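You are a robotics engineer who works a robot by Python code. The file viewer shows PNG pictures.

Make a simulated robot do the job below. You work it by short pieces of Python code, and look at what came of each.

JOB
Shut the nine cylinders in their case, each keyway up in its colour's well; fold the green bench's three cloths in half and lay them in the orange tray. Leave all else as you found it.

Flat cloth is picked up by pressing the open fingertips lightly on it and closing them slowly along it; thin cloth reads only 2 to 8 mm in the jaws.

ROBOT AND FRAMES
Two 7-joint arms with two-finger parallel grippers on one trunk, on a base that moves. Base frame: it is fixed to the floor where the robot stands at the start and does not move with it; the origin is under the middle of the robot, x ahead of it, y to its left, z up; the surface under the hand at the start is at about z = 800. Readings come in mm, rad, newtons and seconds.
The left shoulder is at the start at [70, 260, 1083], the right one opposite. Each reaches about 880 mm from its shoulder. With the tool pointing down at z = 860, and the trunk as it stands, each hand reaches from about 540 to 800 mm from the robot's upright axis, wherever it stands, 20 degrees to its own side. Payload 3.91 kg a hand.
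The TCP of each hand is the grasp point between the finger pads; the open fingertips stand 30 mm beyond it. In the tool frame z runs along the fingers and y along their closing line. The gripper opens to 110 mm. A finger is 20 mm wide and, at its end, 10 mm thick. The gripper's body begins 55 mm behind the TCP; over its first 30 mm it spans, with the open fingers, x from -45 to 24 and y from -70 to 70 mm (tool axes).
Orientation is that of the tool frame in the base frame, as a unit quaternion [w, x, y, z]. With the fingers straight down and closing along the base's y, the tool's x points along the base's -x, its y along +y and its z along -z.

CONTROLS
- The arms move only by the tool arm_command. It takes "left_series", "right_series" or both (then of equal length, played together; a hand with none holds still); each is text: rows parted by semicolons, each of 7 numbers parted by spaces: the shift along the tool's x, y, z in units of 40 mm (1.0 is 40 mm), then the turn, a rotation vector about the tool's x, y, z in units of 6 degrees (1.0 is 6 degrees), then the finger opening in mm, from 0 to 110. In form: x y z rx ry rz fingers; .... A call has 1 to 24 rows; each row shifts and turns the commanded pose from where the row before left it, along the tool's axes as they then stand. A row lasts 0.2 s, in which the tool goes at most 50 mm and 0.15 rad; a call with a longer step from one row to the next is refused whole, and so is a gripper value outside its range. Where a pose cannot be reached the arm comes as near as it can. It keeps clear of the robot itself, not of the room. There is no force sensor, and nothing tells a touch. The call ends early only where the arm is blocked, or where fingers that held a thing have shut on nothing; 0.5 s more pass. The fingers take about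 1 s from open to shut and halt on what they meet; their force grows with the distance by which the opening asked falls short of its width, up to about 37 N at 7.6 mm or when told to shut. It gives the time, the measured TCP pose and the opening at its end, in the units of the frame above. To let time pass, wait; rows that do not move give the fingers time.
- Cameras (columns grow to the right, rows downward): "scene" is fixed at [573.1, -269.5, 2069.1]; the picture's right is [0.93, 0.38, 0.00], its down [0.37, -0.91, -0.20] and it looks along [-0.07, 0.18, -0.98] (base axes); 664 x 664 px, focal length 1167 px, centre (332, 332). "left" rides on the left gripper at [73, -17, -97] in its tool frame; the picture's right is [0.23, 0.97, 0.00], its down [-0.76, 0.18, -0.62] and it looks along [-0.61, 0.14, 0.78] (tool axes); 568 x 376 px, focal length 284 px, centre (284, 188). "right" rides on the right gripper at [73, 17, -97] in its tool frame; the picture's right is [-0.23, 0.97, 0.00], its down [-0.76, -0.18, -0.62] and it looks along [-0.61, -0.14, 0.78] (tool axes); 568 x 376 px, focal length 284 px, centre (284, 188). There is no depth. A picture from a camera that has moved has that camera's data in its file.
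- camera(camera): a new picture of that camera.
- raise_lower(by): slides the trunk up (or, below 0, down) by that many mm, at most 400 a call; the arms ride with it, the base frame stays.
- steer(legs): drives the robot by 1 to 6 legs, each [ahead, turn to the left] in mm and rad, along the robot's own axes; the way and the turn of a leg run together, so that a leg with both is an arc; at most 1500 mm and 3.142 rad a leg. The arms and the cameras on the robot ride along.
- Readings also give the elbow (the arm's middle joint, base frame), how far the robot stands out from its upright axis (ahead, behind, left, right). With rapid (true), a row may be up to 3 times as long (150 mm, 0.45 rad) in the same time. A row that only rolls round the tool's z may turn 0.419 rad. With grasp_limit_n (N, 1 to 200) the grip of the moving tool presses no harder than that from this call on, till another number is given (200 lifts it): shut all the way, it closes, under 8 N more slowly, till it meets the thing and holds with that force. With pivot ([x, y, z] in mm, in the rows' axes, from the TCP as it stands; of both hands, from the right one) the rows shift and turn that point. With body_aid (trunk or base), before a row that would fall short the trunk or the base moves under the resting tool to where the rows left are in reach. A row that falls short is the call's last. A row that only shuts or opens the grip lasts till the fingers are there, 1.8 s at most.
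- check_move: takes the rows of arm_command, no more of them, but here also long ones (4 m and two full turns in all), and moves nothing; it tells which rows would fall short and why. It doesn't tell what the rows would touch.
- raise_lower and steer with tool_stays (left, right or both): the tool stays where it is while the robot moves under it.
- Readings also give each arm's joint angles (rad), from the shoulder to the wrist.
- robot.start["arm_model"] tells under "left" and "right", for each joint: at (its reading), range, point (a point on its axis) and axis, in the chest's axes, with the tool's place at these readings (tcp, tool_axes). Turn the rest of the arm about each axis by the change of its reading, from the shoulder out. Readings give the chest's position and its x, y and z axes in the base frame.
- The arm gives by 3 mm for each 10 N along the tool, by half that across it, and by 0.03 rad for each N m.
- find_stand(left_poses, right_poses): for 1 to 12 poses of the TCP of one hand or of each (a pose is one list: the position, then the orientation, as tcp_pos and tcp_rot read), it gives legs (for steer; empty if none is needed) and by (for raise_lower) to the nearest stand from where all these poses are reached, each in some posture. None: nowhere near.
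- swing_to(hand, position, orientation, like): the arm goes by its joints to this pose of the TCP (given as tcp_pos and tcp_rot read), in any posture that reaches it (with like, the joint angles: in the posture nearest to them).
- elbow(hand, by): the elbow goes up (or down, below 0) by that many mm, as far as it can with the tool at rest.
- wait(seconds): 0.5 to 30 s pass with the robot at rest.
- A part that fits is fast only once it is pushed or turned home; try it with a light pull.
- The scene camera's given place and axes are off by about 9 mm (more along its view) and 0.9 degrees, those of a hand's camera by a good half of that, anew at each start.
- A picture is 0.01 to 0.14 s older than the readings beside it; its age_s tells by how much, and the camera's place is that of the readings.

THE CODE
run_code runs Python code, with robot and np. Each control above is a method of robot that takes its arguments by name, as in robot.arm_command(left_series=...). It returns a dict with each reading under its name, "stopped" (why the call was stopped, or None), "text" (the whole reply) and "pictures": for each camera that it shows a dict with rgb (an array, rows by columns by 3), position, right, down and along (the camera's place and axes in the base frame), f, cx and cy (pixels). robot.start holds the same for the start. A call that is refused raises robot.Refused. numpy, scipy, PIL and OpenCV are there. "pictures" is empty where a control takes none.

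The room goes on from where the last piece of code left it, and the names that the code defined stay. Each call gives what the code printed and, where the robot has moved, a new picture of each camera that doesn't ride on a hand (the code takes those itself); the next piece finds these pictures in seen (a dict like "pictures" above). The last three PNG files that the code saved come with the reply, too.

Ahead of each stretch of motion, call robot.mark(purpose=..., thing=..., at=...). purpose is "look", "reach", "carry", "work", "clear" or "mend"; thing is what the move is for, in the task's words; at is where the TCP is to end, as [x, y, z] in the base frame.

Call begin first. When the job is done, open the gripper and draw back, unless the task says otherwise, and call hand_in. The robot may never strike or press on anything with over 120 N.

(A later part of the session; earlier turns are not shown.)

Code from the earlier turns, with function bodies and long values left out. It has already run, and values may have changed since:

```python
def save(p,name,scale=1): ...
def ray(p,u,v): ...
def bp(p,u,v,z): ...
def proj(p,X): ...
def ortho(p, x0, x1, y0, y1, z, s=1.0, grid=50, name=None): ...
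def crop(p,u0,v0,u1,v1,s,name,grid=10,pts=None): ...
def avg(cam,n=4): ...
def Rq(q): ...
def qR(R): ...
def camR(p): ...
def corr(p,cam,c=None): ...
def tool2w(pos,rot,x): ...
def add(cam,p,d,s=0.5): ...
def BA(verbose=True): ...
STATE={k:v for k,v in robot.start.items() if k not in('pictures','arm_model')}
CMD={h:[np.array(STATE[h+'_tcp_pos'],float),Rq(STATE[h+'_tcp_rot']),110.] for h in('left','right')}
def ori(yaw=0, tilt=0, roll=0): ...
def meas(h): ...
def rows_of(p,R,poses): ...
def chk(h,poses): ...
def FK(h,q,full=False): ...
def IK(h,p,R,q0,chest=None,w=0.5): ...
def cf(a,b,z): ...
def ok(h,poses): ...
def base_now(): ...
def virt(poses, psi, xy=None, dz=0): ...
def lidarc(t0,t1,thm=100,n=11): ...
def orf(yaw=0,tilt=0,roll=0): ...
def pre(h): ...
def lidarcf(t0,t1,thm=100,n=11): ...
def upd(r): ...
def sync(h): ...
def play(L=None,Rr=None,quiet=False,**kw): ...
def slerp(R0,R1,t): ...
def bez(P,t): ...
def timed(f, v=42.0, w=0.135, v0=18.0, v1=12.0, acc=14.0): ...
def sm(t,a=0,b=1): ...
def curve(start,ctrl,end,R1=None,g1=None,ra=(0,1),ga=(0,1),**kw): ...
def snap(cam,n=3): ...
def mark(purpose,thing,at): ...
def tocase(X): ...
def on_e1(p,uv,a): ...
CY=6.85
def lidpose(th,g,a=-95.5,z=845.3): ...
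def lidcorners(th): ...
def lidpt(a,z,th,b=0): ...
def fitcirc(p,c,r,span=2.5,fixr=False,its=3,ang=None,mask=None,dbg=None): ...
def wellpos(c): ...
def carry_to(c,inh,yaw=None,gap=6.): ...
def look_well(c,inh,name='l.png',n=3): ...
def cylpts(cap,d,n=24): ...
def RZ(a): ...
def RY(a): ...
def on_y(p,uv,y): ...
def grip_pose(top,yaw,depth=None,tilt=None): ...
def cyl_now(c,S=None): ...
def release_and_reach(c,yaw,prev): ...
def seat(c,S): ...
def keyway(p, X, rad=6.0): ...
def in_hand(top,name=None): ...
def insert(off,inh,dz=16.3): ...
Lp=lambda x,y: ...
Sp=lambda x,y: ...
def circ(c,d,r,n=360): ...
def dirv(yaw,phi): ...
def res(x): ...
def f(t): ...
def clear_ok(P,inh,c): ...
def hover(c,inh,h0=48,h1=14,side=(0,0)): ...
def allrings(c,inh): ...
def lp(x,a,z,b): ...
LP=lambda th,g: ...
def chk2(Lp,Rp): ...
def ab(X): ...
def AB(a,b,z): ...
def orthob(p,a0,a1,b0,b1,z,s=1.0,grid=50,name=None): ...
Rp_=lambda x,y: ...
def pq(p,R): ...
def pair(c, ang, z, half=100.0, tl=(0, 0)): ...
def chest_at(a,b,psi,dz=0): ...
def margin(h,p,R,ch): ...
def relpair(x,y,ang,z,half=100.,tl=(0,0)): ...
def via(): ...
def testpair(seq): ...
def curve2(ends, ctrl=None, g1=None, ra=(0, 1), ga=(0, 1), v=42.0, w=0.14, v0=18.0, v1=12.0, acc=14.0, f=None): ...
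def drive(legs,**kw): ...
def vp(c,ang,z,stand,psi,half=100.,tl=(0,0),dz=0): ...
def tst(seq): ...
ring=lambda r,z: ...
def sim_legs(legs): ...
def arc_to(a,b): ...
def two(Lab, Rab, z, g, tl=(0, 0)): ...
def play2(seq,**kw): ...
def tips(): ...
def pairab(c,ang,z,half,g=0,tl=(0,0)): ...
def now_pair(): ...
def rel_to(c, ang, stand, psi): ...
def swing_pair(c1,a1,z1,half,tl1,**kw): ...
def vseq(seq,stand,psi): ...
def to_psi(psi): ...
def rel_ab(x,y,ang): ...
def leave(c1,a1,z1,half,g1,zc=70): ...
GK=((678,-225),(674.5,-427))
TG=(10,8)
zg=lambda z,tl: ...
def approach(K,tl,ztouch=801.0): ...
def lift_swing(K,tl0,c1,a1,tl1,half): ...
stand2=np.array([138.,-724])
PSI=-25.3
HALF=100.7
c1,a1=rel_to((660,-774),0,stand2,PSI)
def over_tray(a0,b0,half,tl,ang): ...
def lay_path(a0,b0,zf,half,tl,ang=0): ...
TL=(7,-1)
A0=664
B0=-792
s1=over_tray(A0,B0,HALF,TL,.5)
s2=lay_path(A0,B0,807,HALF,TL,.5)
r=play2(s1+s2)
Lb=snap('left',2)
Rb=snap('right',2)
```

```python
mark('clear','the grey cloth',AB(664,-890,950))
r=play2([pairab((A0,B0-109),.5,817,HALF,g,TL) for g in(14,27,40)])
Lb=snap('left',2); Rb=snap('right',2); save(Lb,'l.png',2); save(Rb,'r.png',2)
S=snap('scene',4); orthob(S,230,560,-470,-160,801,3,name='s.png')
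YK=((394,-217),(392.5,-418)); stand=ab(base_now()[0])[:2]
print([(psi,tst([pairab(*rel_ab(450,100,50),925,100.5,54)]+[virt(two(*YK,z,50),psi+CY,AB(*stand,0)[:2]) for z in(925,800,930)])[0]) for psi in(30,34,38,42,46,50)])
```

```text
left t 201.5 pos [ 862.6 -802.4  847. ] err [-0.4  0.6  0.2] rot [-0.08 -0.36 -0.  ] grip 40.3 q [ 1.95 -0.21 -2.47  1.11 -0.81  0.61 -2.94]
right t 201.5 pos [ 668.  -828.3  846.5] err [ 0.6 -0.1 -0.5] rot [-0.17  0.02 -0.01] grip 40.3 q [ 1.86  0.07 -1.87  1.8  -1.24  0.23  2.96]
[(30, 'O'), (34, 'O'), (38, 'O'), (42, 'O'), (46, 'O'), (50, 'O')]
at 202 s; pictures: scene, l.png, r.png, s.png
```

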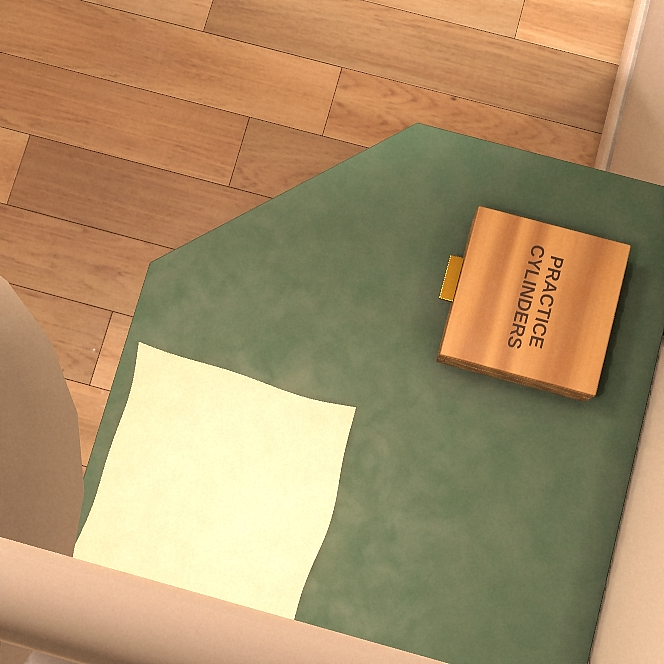

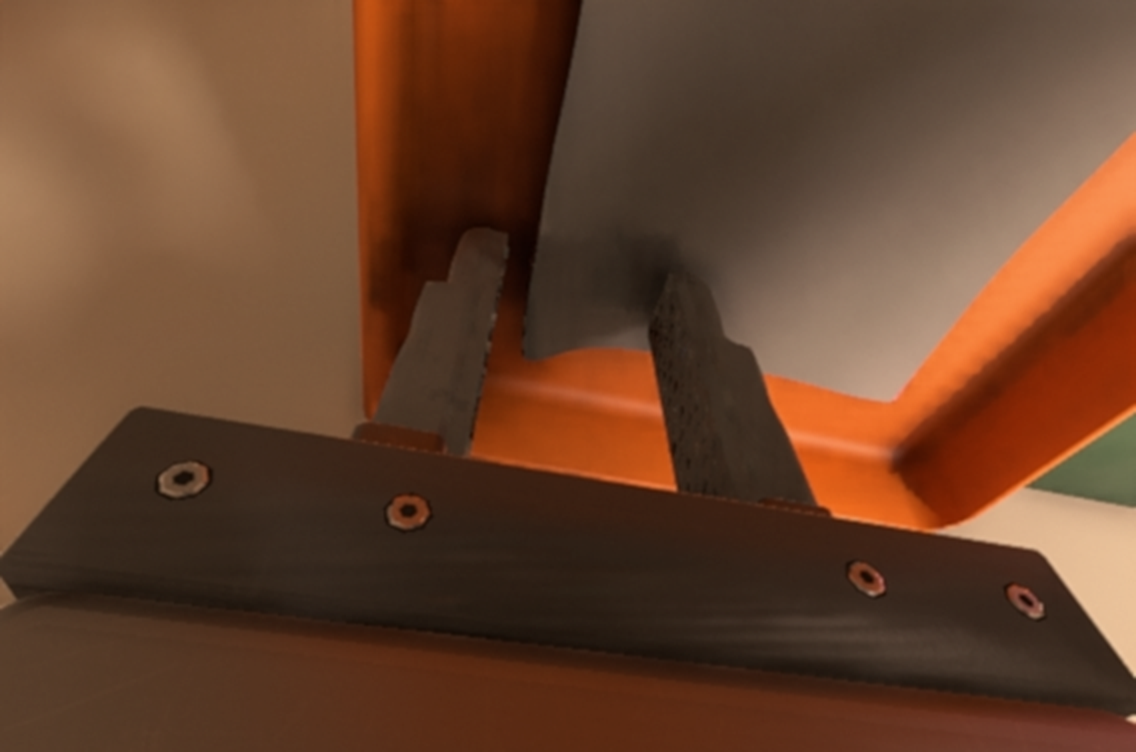

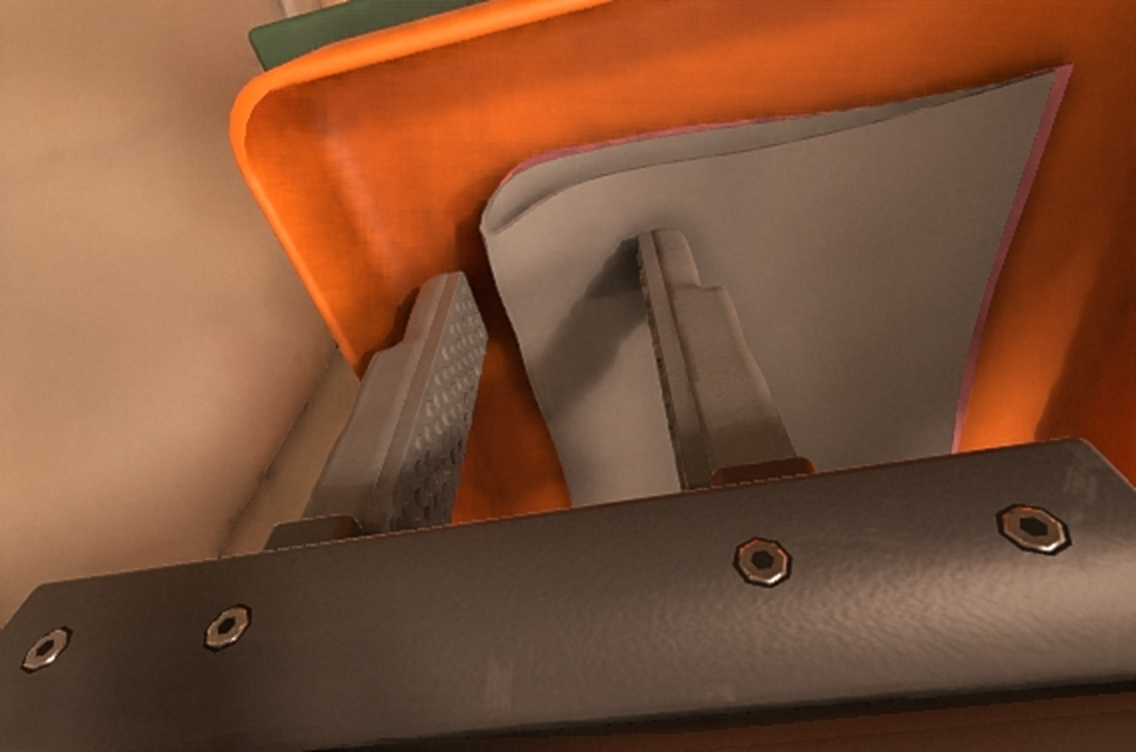

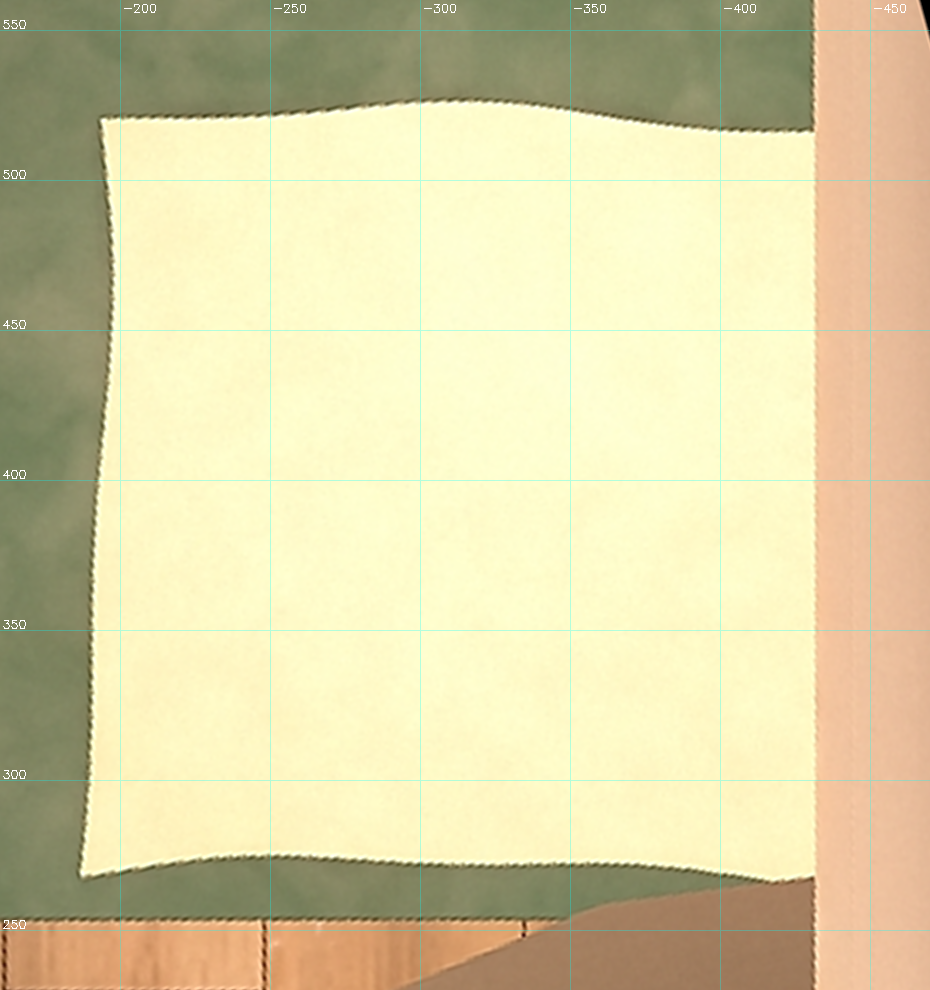

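```python
print(tips()); print(base_now()); print(TL,HALF,YK)
```

```text
{'left': [764.6, -899.6, 817.2], 'right': [563.9, -902.1, 816.5]}
(array([ 223.8, -696.4,    0. ]), -0.215)
(7, -1) 100.7 ((394, -217), (392.5, -418))
at 202 s; pictures: none, as the robot has not moved
```

```python
c1,a1=rel_ab(450,100,50); print(c1,a1)
sl=leave(c1,a1,925,100.5,54); print(len(sl),tst(sl))
for s in sl: print(ab(s[0][0]+30*s[0][1][:,2]).round(0),ab(s[1][0]+30*s[1][1][:,2]).round(0),s[0][2])
print(STATE.keys())
```

```text
[ 597.02784874 -771.42305256] 30.8314074046873
9 ('O', 'every row is in reach')
[ 764. -900.  830.] [ 563. -901.  830.] 40
[ 762. -896.  853.] [ 561. -898.  853.] 40
[ 756. -881.  882.] [ 554. -886.  882.] 40
[ 746. -852.  900.] [ 546. -881.  900.] 54
[ 734. -821.  911.] [ 540. -875.  911.] 54
[ 719. -790.  918.] [ 533. -867.  918.] 54
[ 704. -759.  923.] [ 526. -853.  923.] 54
[ 691. -734.  925.] [ 517. -836.  925.] 54
[ 683. -720.  925.] [ 511. -823.  925.] 54
dict_keys(['stopped', 'text', 'clock', 'left_tcp_pos', 'left_tcp_rot', 'left_grip_width', 'left_joint angles', 'left_elbow', 'right_tcp_pos', 'right_tcp_rot', 'right_grip_width', 'right_joint angles', 'right_elbow', 'trunk travel left (down, up)', 'robot x, y, heading', 'stands out', 'chest position', 'chest axes', "left joints allow a turn about the tool's z of", 'stopped in row 5 (left hand)', 'stopped in row 8 (left hand)', "right joints allow a turn about the tool's z of", 'stopped in leg 1', 'cut short'])
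at 202 s; pictures: scene
```

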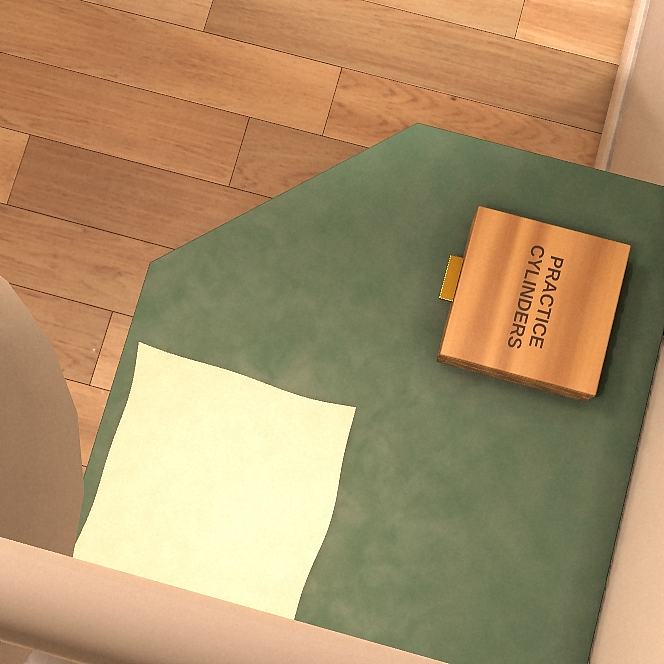

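```python
mark('clear','the grey cloth',AB(c1[0],c1[1],955))
r=play2(sl)
print(tips())
pr=snap('right'); pl=snap('left')
save(pr,'r.png',2); save(pl,'l.png',2)
o=orthob(pr,490,840,-970,-730,810,3,name='o.png')
```

```text
left t 203.8 pos [ 764.1 -632.9  955.5] err [-0.2  0.4  0.5] rot [-0.18 -0.18 -0.23] grip 54.4 q [ 2.27  0.33 -2.23  1.85 -1.    0.52 -2.39]
right t 203.8 pos [ 605.  -755.4  955.3] err [-0.2  0.7  0.3] rot [-0.22 -0.07  0.13] grip 54.4 q [ 2.13 -0.05 -1.72  1.94 -1.19  0.45  2.73]
{'left': [683.2, -719.6, 925.5], 'right': [510.6, -822.3, 925.3]}
at 204 s; pictures: scene, r.png, l.png, o.png
```

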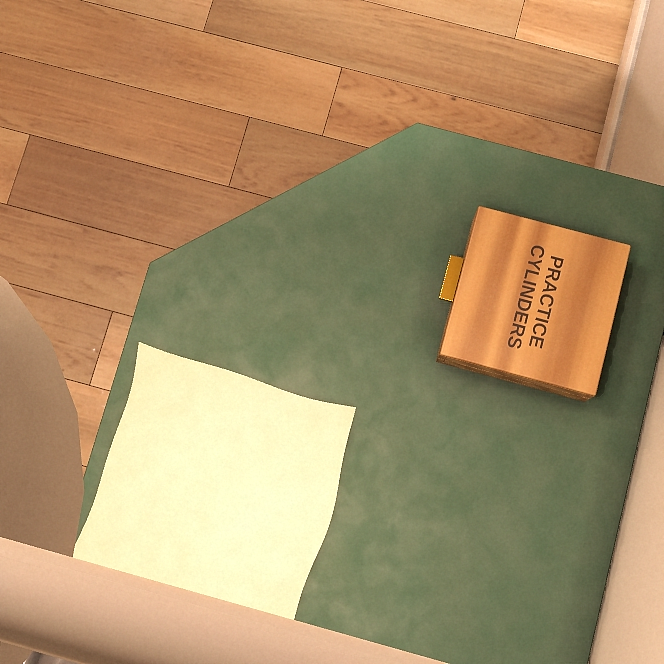

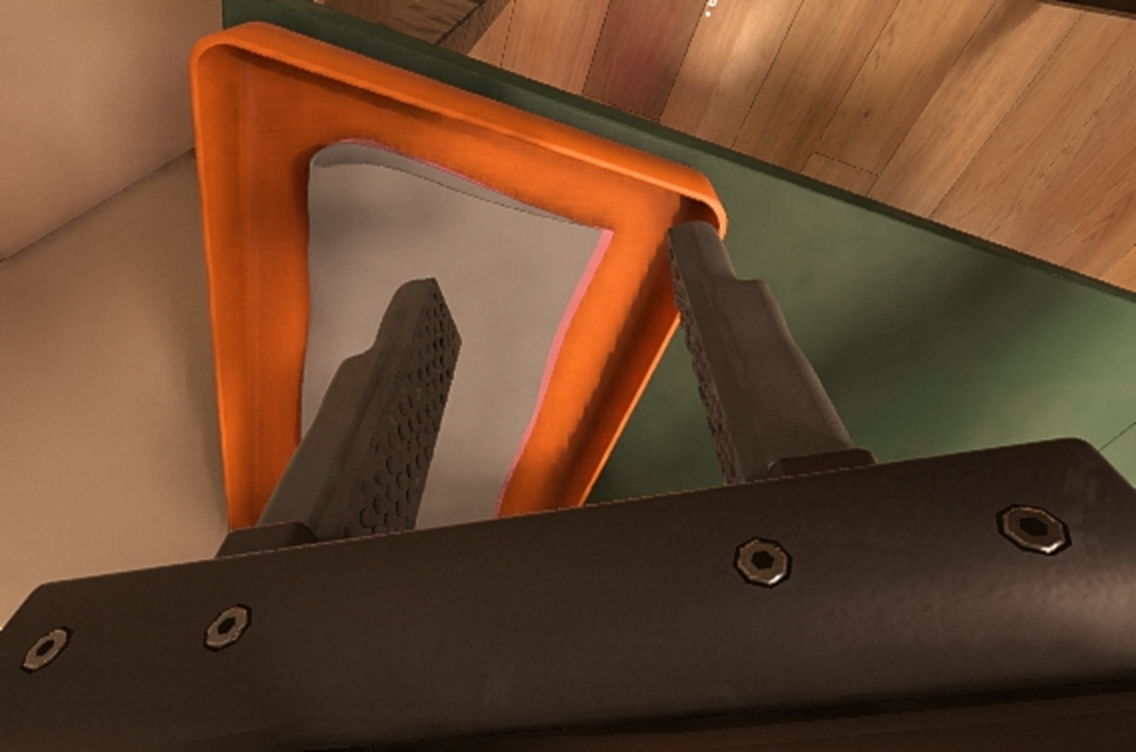

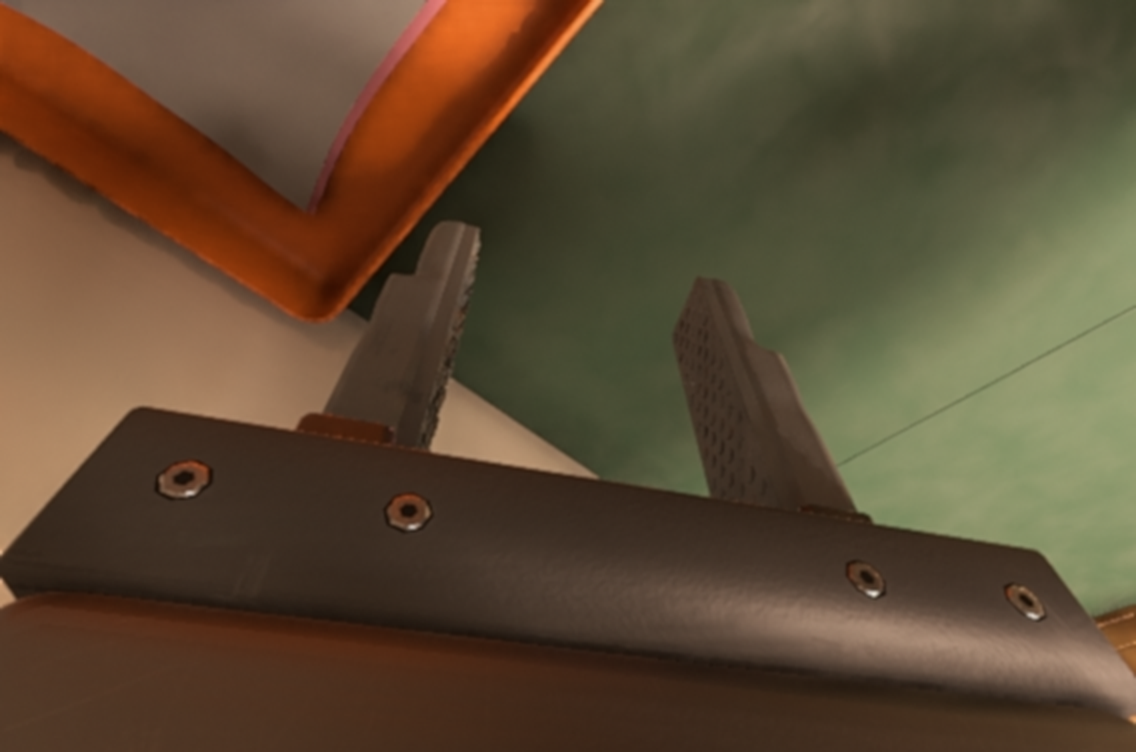

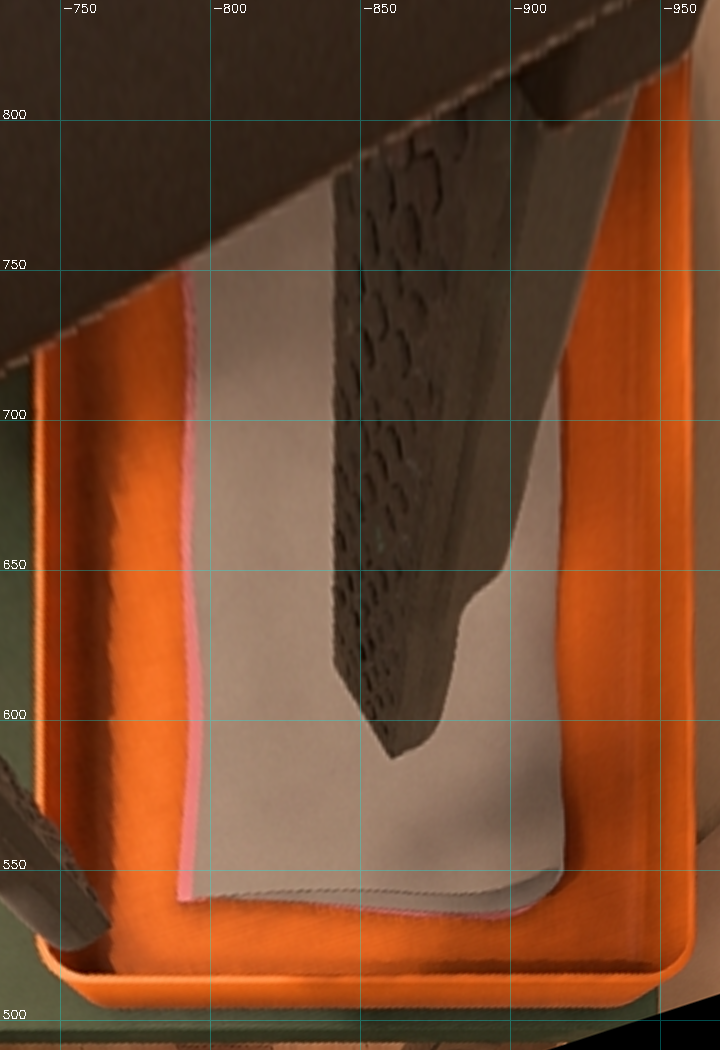

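```python
mid=(np.array(YK[0])+np.array(YK[1]))/2
mark('reach','the yellow cloth',AB(YK[0][0],YK[0][1],831))
drive([[0,to_psi(35)]])
print(tips())
sa=approach(YK,(0,0)); print(len(sa),tst(sa))
for s in sa: print(ab(s[0][0]+30*s[0][1][:,2]).round(0),ab(s[1][0]+30*s[1][1][:,2]).round(0),s[0][2])
pr=snap('right'); pl=snap('left')
save(pr,'r.png',2); save(pl,'l.png',2)
```

```text
base [ 140. -722.] heading(bench) 34.1 stopped None t 206.8
{'left': [463.6, -283.6, 924.8], 'right': [444.2, -483.8, 924.9]}
8 ('O', 'every row is in reach')
[ 453. -273.  923.] [ 436. -474.  923.] 54
[ 438. -259.  915.] [ 425. -459.  915.] 54
[ 421. -242.  897.] [ 412. -443.  897.] 54
[ 406. -229.  869.] [ 401. -429.  869.] 54
[ 398. -221.  842.] [ 396. -422.  842.] 54
[ 395. -218.  822.] [ 393. -419.  822.] 54
[ 394. -217.  808.] [ 393. -418.  808.] 54
[ 394. -217.  801.] [ 393. -418.  801.] 54
at 207 s; pictures: scene, r.png, l.png
```

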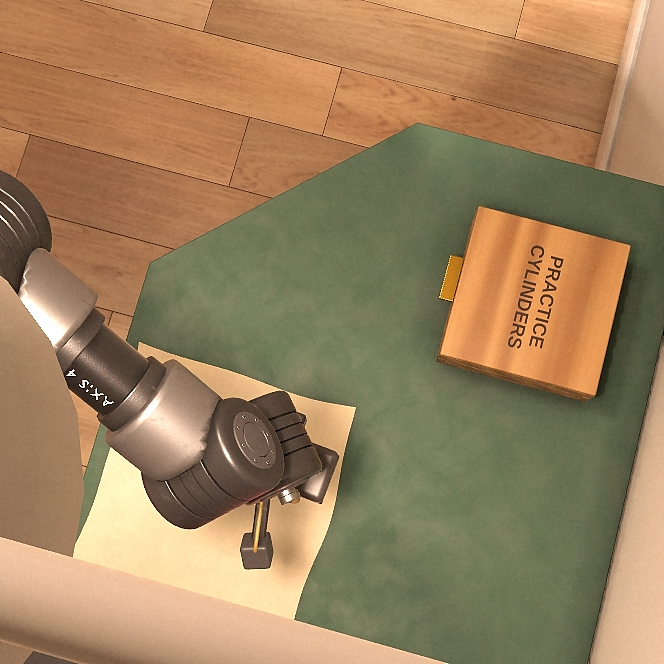

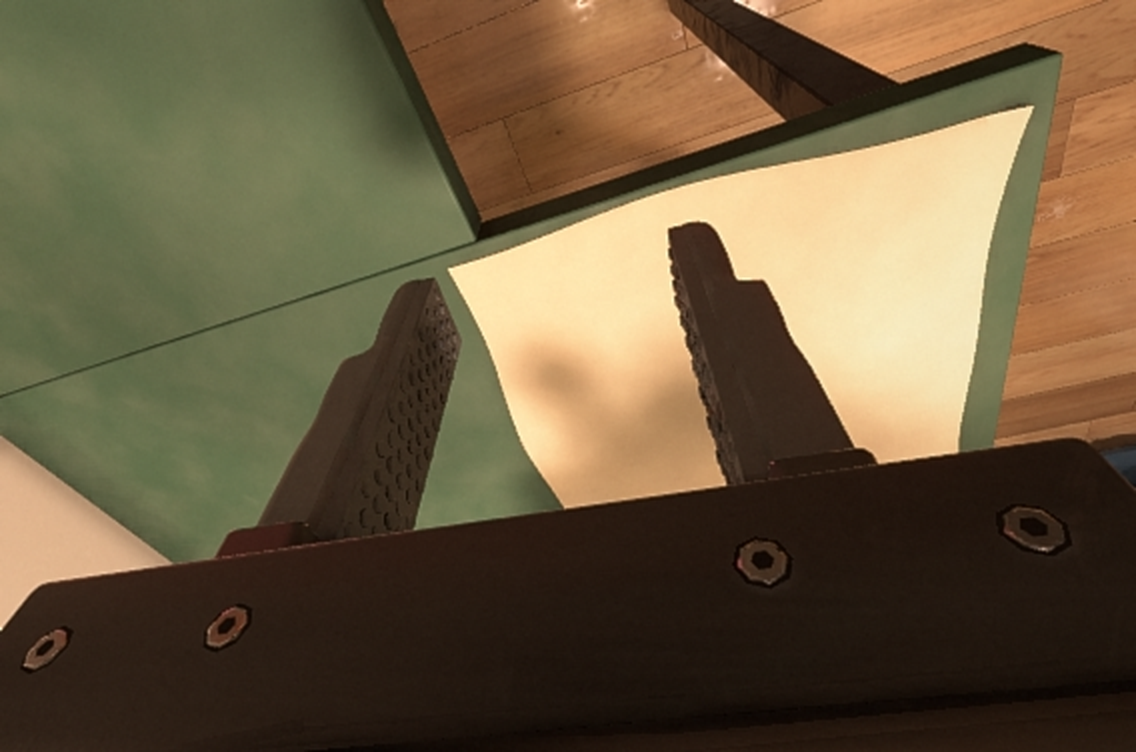

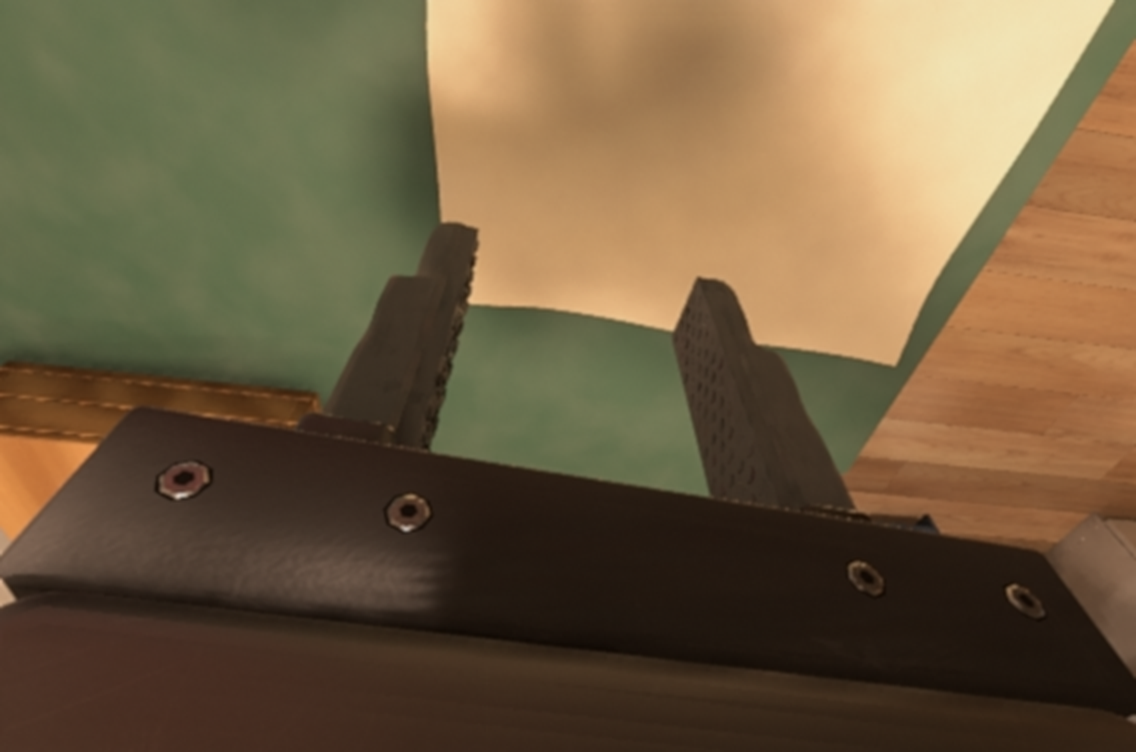

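```python
for nm,p,uv in (('R:FR',pr,(448/2,268/2)),('R:NR',pr,(1034/2,105/2)),('L:NL',pl,(896/2,366/2))):
    print(nm,ab(bp(p,uv[0],uv[1],801.8)).round(1))
o=orthob(pr,230,560,-500,-150,801.8,2.5,name='o.png')
o=orthob(pl,230,560,-500,-150,801.8,2.5,name='o2.png')
```

```text
R:FR [ 515.7 -444.5  801.8]
R:NR [ 264.  -435.3  801.8]
L:NL [ 269.  -187.4  801.8]
at 207 s; pictures: o.png, o2.png
```

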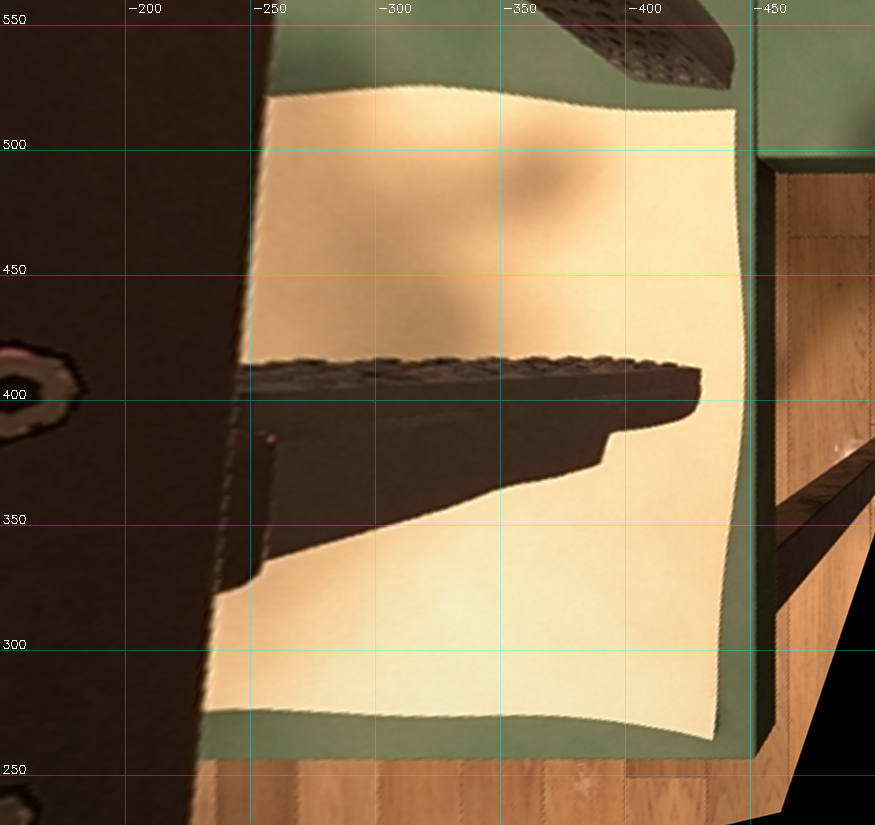

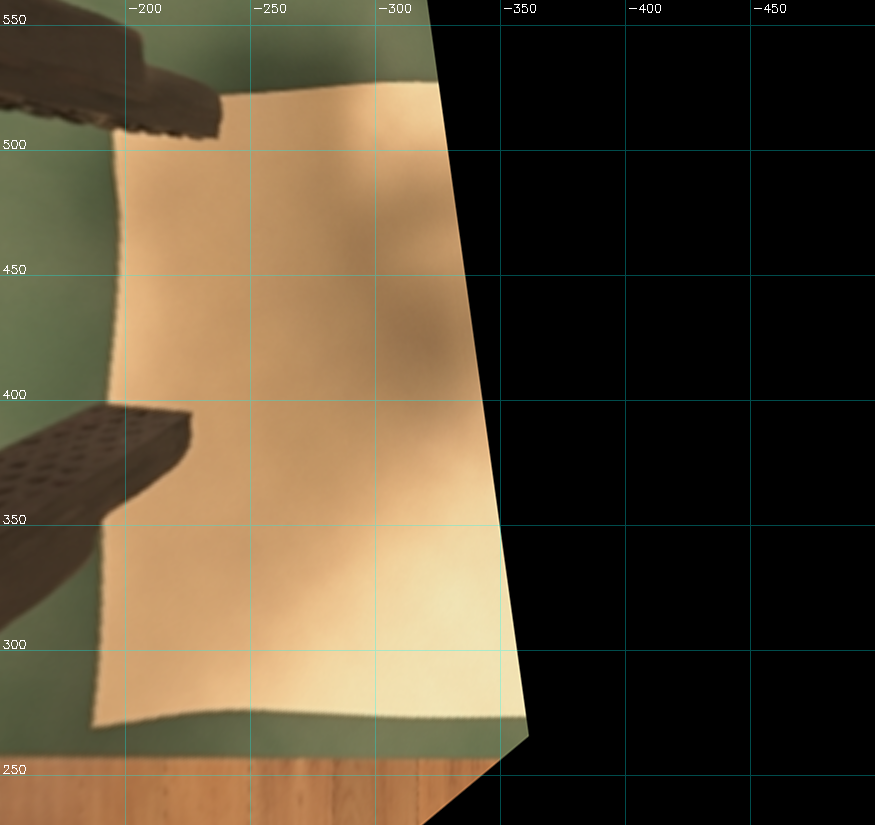

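```python
YK=((395.5,-218.5),(392,-419.5)); HALF=100.3
sa=approach(YK,(0,0)); print(tst(sa))
r=play2(sa); print(tips())
mark('work','the yellow cloth',AB(YK[0][0],YK[0][1],830))
r=play2([two(*YK,799.8,g) for g in (54,49,43,37,31,25,19,13,7,0)])
print(tips())
pr=snap('right'); pl=snap('left')
save(pr,'r.png',2); save(pl,'l.png',2)
```

```text
('O', 'every row is in reach')
left t 208.8 pos [ 419.  -170.   831.8] err [ 0.3 -0.2  0.8] rot [-0.08 -0.09  0.06] grip 54.4 q [ 1.98  0.6  -2.19  1.95 -1.1   0.17 -2.46]
right t 208.8 pos [ 438.9 -369.5  831.7] err [-0.3  0.3  0.7] rot [ 0.16  0.01 -0.26] grip 54.4 q [ 1.9  -0.32 -1.89  1.71 -1.11  0.26  2.66]
{'left': [395.8, -218.8, 801.8], 'right': [391.7, -419.1, 801.7]}
left t 212.6 pos [ 419.1 -170.5  831.7] err [ 0.4 -0.7  1.9] rot [ 0.41 -0.06  0.06] grip 2.3 q [ 1.98  0.6  -2.19  1.96 -1.1   0.16 -2.46]
right t 212.6 pos [ 438.8 -369.4  831.6] err [-0.4  0.4  1.8] rot [-0.07 -0.25 -0.26] grip 2.3 q [ 1.9  -0.33 -1.89  1.7  -1.11  0.26  2.66]
{'left': [395.8, -219.1, 801.7], 'right': [391.7, -419.2, 801.6]}
at 213 s; pictures: scene, r.png, l.png
```

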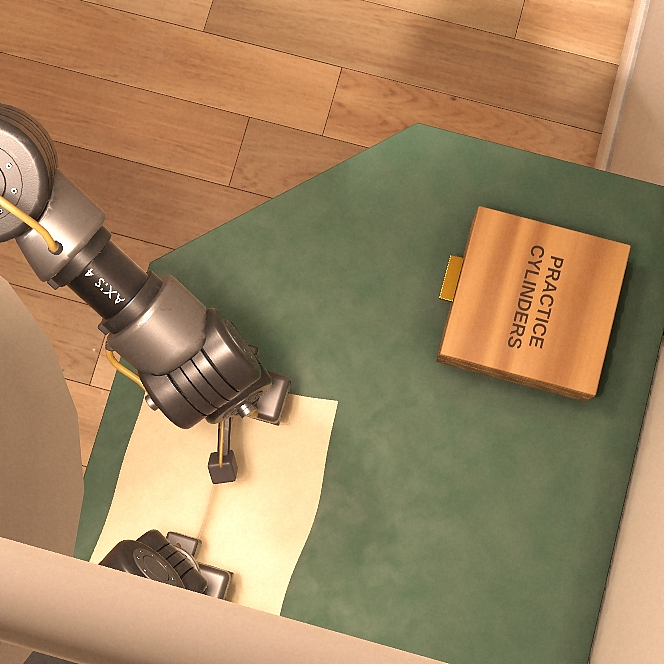

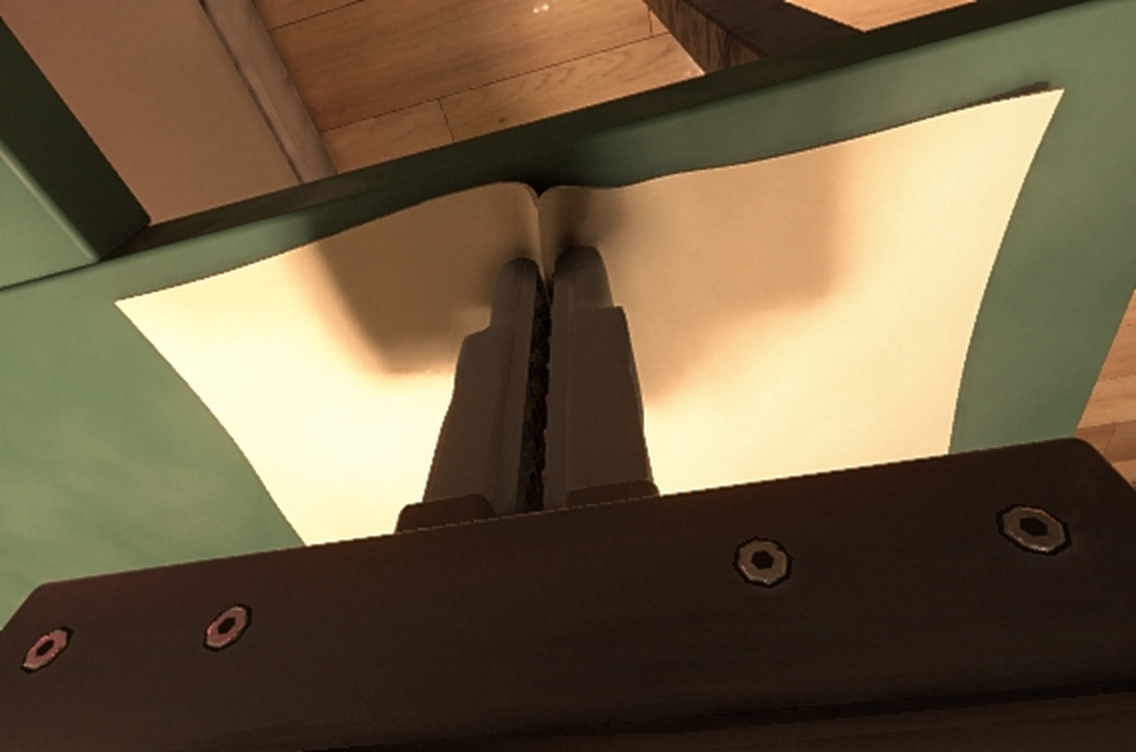

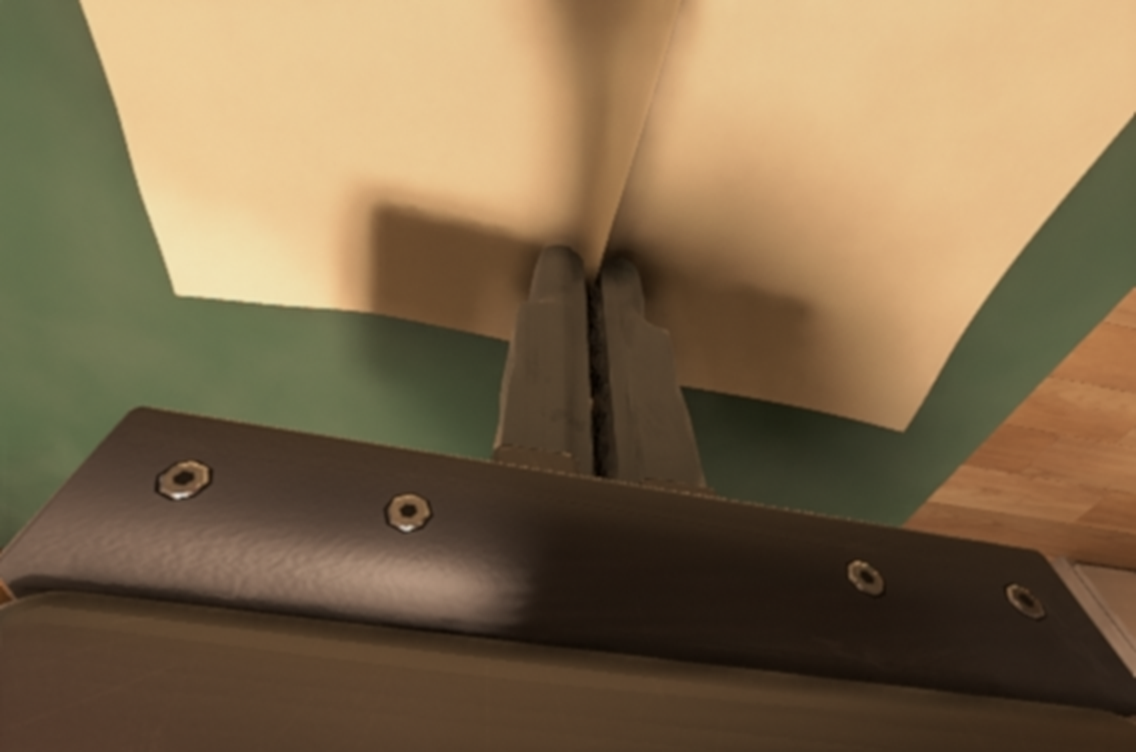

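```python
stand=ab(base_now()[0])[:2]; print(stand)
A0=664;B0=-792
for PSI in (-15,-16.5,-18):
    for TLt in ((7,-1),(6,-2),(6,-4)):
        for ang in (0.5,2.5):
            c1,a1=rel_to((660,-770),ang,stand,PSI)
            s1,s2=lift_swing(YK,(0,0),c1,a1,TLt,HALF)
            lay=[pairab((A0,B0+3),ang,951,HALF,0,TLt)]+lay_path(A0,B0,811,HALF,TLt,ang)
            vs=vseq(lay,stand,PSI)
            n=len(s1+s2)
            full=s1[::4]+s2[1::2]+[s2[-1]]+vs[::2]+[vs[-1]]
            k,tx=tst(full)
            print(PSI,TLt,ang,n,len(full),k,tx[:130] if k!='O' else '')
```

```text
[ 139.53517059 -722.39904912]
-15 (7, -1) 0.5 20 17 a left hand would fall short: row 15, 16, 17 (row 15: the arm would meet the other arm; short by 29.0 mm and 0.0 rad; the last pose 
-15 (7, -1) 2.5 20 17 r right hand would fall short: row 8, 9, 10, 11, 12, 13, 14 (row 8: joint 5, 7 at its end (1 is at the shoulder); short by 5.0 mm an
-15 (6, -2) 0.5 20 17 a left hand would fall short: row 15 (row 15: the arm would meet the other arm; short by 21.0 mm and 0.0 rad; the last pose is in re
-15 (6, -2) 2.5 20 17 r right hand would fall short: row 9, 11, 12, 13 (row 9: joint 5, 7 at its end (1 is at the shoulder); short by 4.0 mm and 0.052 rad
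-15 (6, -4) 0.5 20 17 r right hand would fall short: row 9, 10, 11, 12, 13, 14 (row 9: joint 5, 7 at its end (1 is at the shoulder); short by 5.0 mm and 0
-15 (6, -4) 2.5 20 17 O 
-16.5 (7, -1) 0.5 19 17 r right hand would fall short: row 8, 9, 10, 11, 12, 13, 14, 15 (row 8: joint 5, 7 at its end (1 is at the shoulder); short by 7.0 m
-16.5 (7, -1) 2.5 19 17 r right hand would fall short: row 11, 12, 13 (row 11: joint 5, 7 at its end (1 is at the shoulder); short by 10.0 mm and 0.0 rad; a
-16.5 (6, -2) 0.5 20 17 r right hand would fall short: row 9, 10, 11, 12, 13, 14 (row 9: joint 5, 7 at its end (1 is at the shoulder); short by 4.0 mm and 0
-16.5 (6, -2) 2.5 19 17 O 
-16.5 (6, -4) 0.5 20 17 O 
-16.5 (6, -4) 2.5 19 17 O 
-18 (7, -1) 0.5 19 17 r right hand would fall short: row 11, 12, 13 (row 11: joint 5, 7 at its end (1 is at the shoulder); short by 20.0 mm and 0.0 rad; a
-18 (7, -1) 2.5 19 17 O 
-18 (6, -2) 0.5 19 17 O 
-18 (6, -2) 2.5 19 17 O 
-18 (6, -4) 0.5 19 17 O 
-18 (6, -4) 2.5 19 17 O
at 213 s; pictures: scene
```

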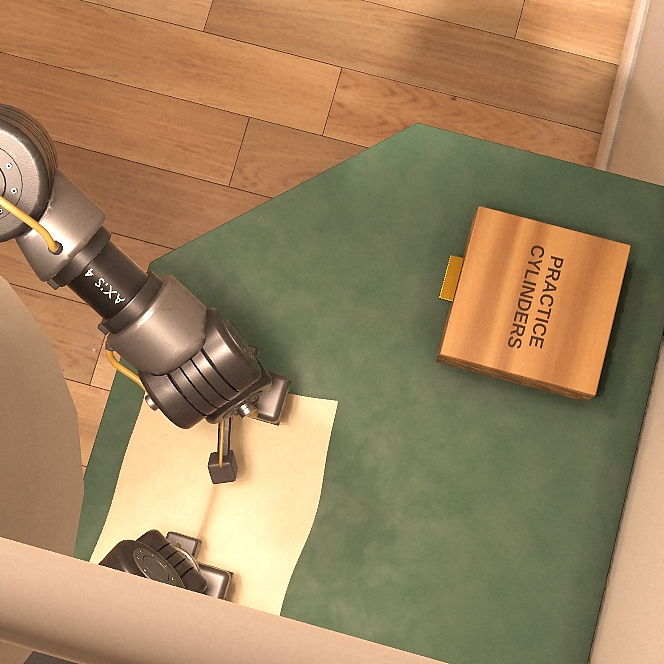

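```python
PSI=-18; TL=(6,-2); ang=1.0
c1,a1=rel_to((660,-770),ang,stand,PSI); print(c1,a1)
s1,s2=lift_swing(YK,(0,0),c1,a1,TL,HALF); print(tst(s1+s2))
assert tst(s1+s2)[0]=='O'
mark('work','the yellow cloth',AB(YK[0][0],YK[0][1],948))
r=play2(s1)
print(r['left_grip_width'],r['right_grip_width'],r['stopped'])
pr=snap('right'); pl=snap('left')
save(pr,'r.png',2); save(pl,'l.png',2)
if r['stopped'] is None and min(r['left_grip_width'],r['right_grip_width'])>1.5:
    mark('carry','the yellow cloth',AB(A0+HALF,B0-109,851))
    r=play2(s2); print(tips())
    pr=snap('right'); pl=snap('left')
    save(pr,'r.png',2); save(pl,'l.png',2)
```

```text
[ 496.70041824 -340.84633317] 53.11648235185386
('O', 'every row is in reach')
left t 215.1 pos [ 419.1 -169.3  948.1] err [0.4 0.5 0.1] rot [0.16 0.01 0.06] grip 2.3 q [ 2.21  0.6  -2.12  1.95 -1.23  0.42 -2.48]
right t 215.1 pos [ 438.8 -369.1  948.9] err [-0.4  0.7  0.9] rot [-0.07 -0.25 -0.26] grip 2.3 q [ 2.13 -0.26 -1.73  1.7  -1.19  0.49  2.64]
2.3 2.3 None
left t 219.5 pos [ 582.6 -194.7  983.5] err [0.2 0.4 0.7] rot [ 0.08 -0.17 -0.01] grip 2.3 q [ 2.3   0.09 -2.42  1.5  -0.86  0.66 -3.01]
right t 219.5 pos [ 484.5 -364.5  983. ] err [0.4 0.6 0. ] rot [-0.02 -0.02  0.29] grip 2.3 q [ 2.05 -0.19 -1.6   1.56 -1.46  0.51  3.01]
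{'left': [557.2, -260.3, 953.7], 'right': [437.0, -420.5, 953.0]}
at 220 s; pictures: scene, r.png, l.png
```

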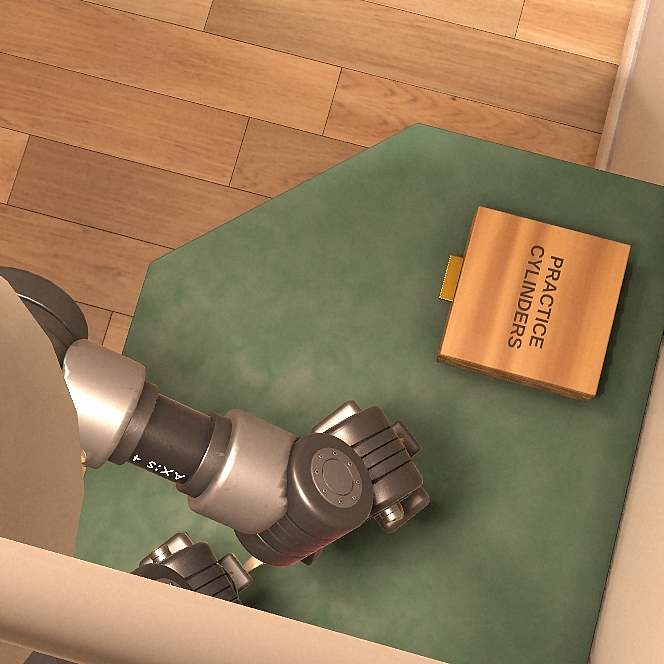

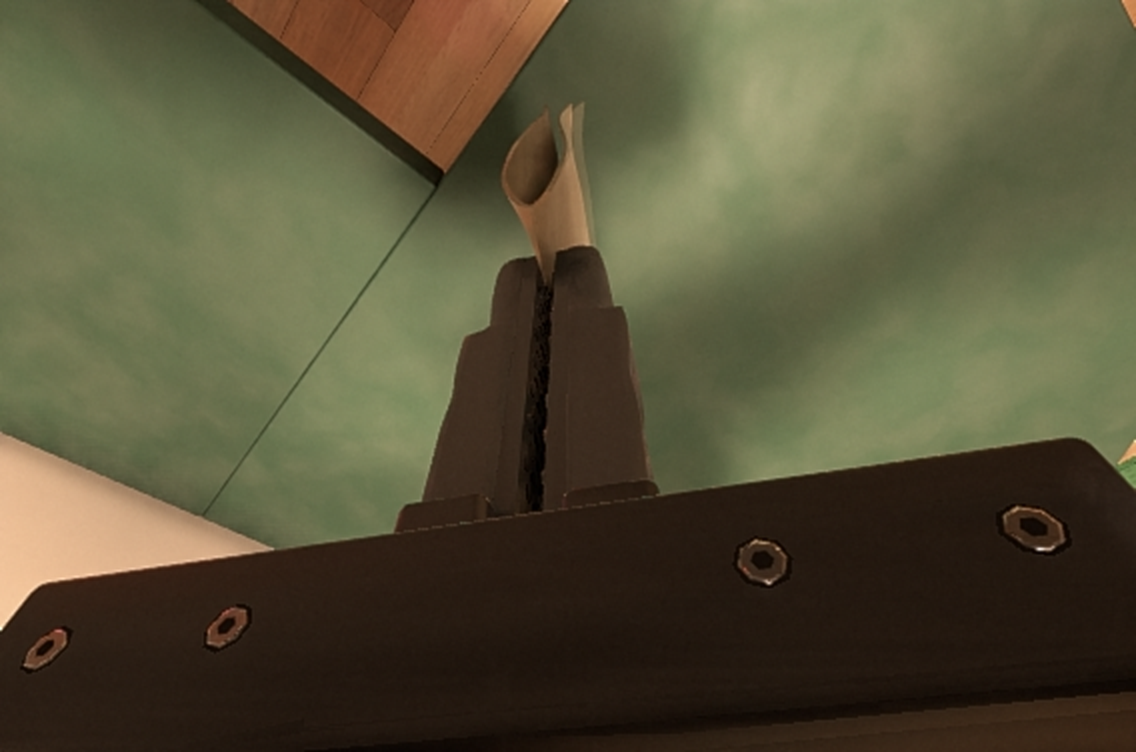

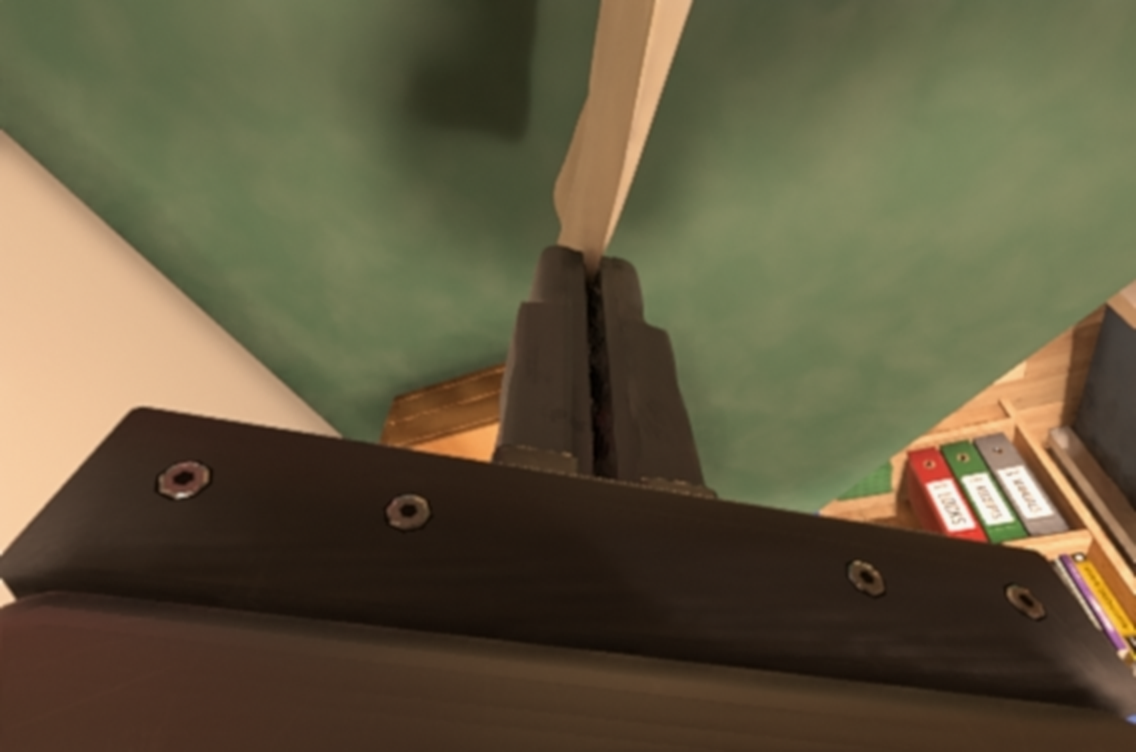

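```python
drive([[0,to_psi(PSI)]])
print(tips(), STATE['left_grip_width'],STATE['right_grip_width'])
for TLt in ((6,-2),(6,-4)):
    for an in (0.5,1.5,2.5):
        sq=over_tray(A0,B0,HALF,TLt,an)+lay_path(A0,B0,810.5,HALF,TLt,an)
        k,tx=tst(sq); print(TLt,an,len(sq),k,tx[:120] if k!='O' else '')
pr=snap('right'); pl=snap('left')
save(pr,'r.png',2); save(pl,'l.png',2)
```

```text
base [ 141. -719.] heading(bench) -17.9 stopped None t 222.9
{'left': [758.7, -765.0, 953.7], 'right': [558.8, -769.2, 952.9]} 2.3 2.3
(6, -2) 0.5 17 r right hand would fall short: row 1 (row 1: joint 5, 7 at its end (1 is at the shoulder); short by 4.0 mm and 0.052 rad; 
(6, -2) 1.5 16 r right hand would fall short: row 1 (row 1: joint 5, 7 at its end (1 is at the shoulder); short by 5.0 mm and 0.052 rad; 
(6, -2) 2.5 17 r right hand would fall short: row 1 (row 1: joint 5, 7 at its end (1 is at the shoulder); short by 4.0 mm and 0.052 rad; 
(6, -4) 0.5 17 r right hand would fall short: row 1 (row 1: joint 5, 7 at its end (1 is at the shoulder); short by 4.0 mm and 0.052 rad; 
(6, -4) 1.5 17 r right hand would fall short: row 1 (row 1: joint 5, 7 at its end (1 is at the shoulder); short by 4.0 mm and 0.052 rad; 
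(6, -4) 2.5 17 r right hand would fall short: row 1 (row 1: joint 5, 7 at its end (1 is at the shoulder); short by 4.0 mm and 0.052 rad;
at 225 s; pictures: scene, r.png, l.png
```

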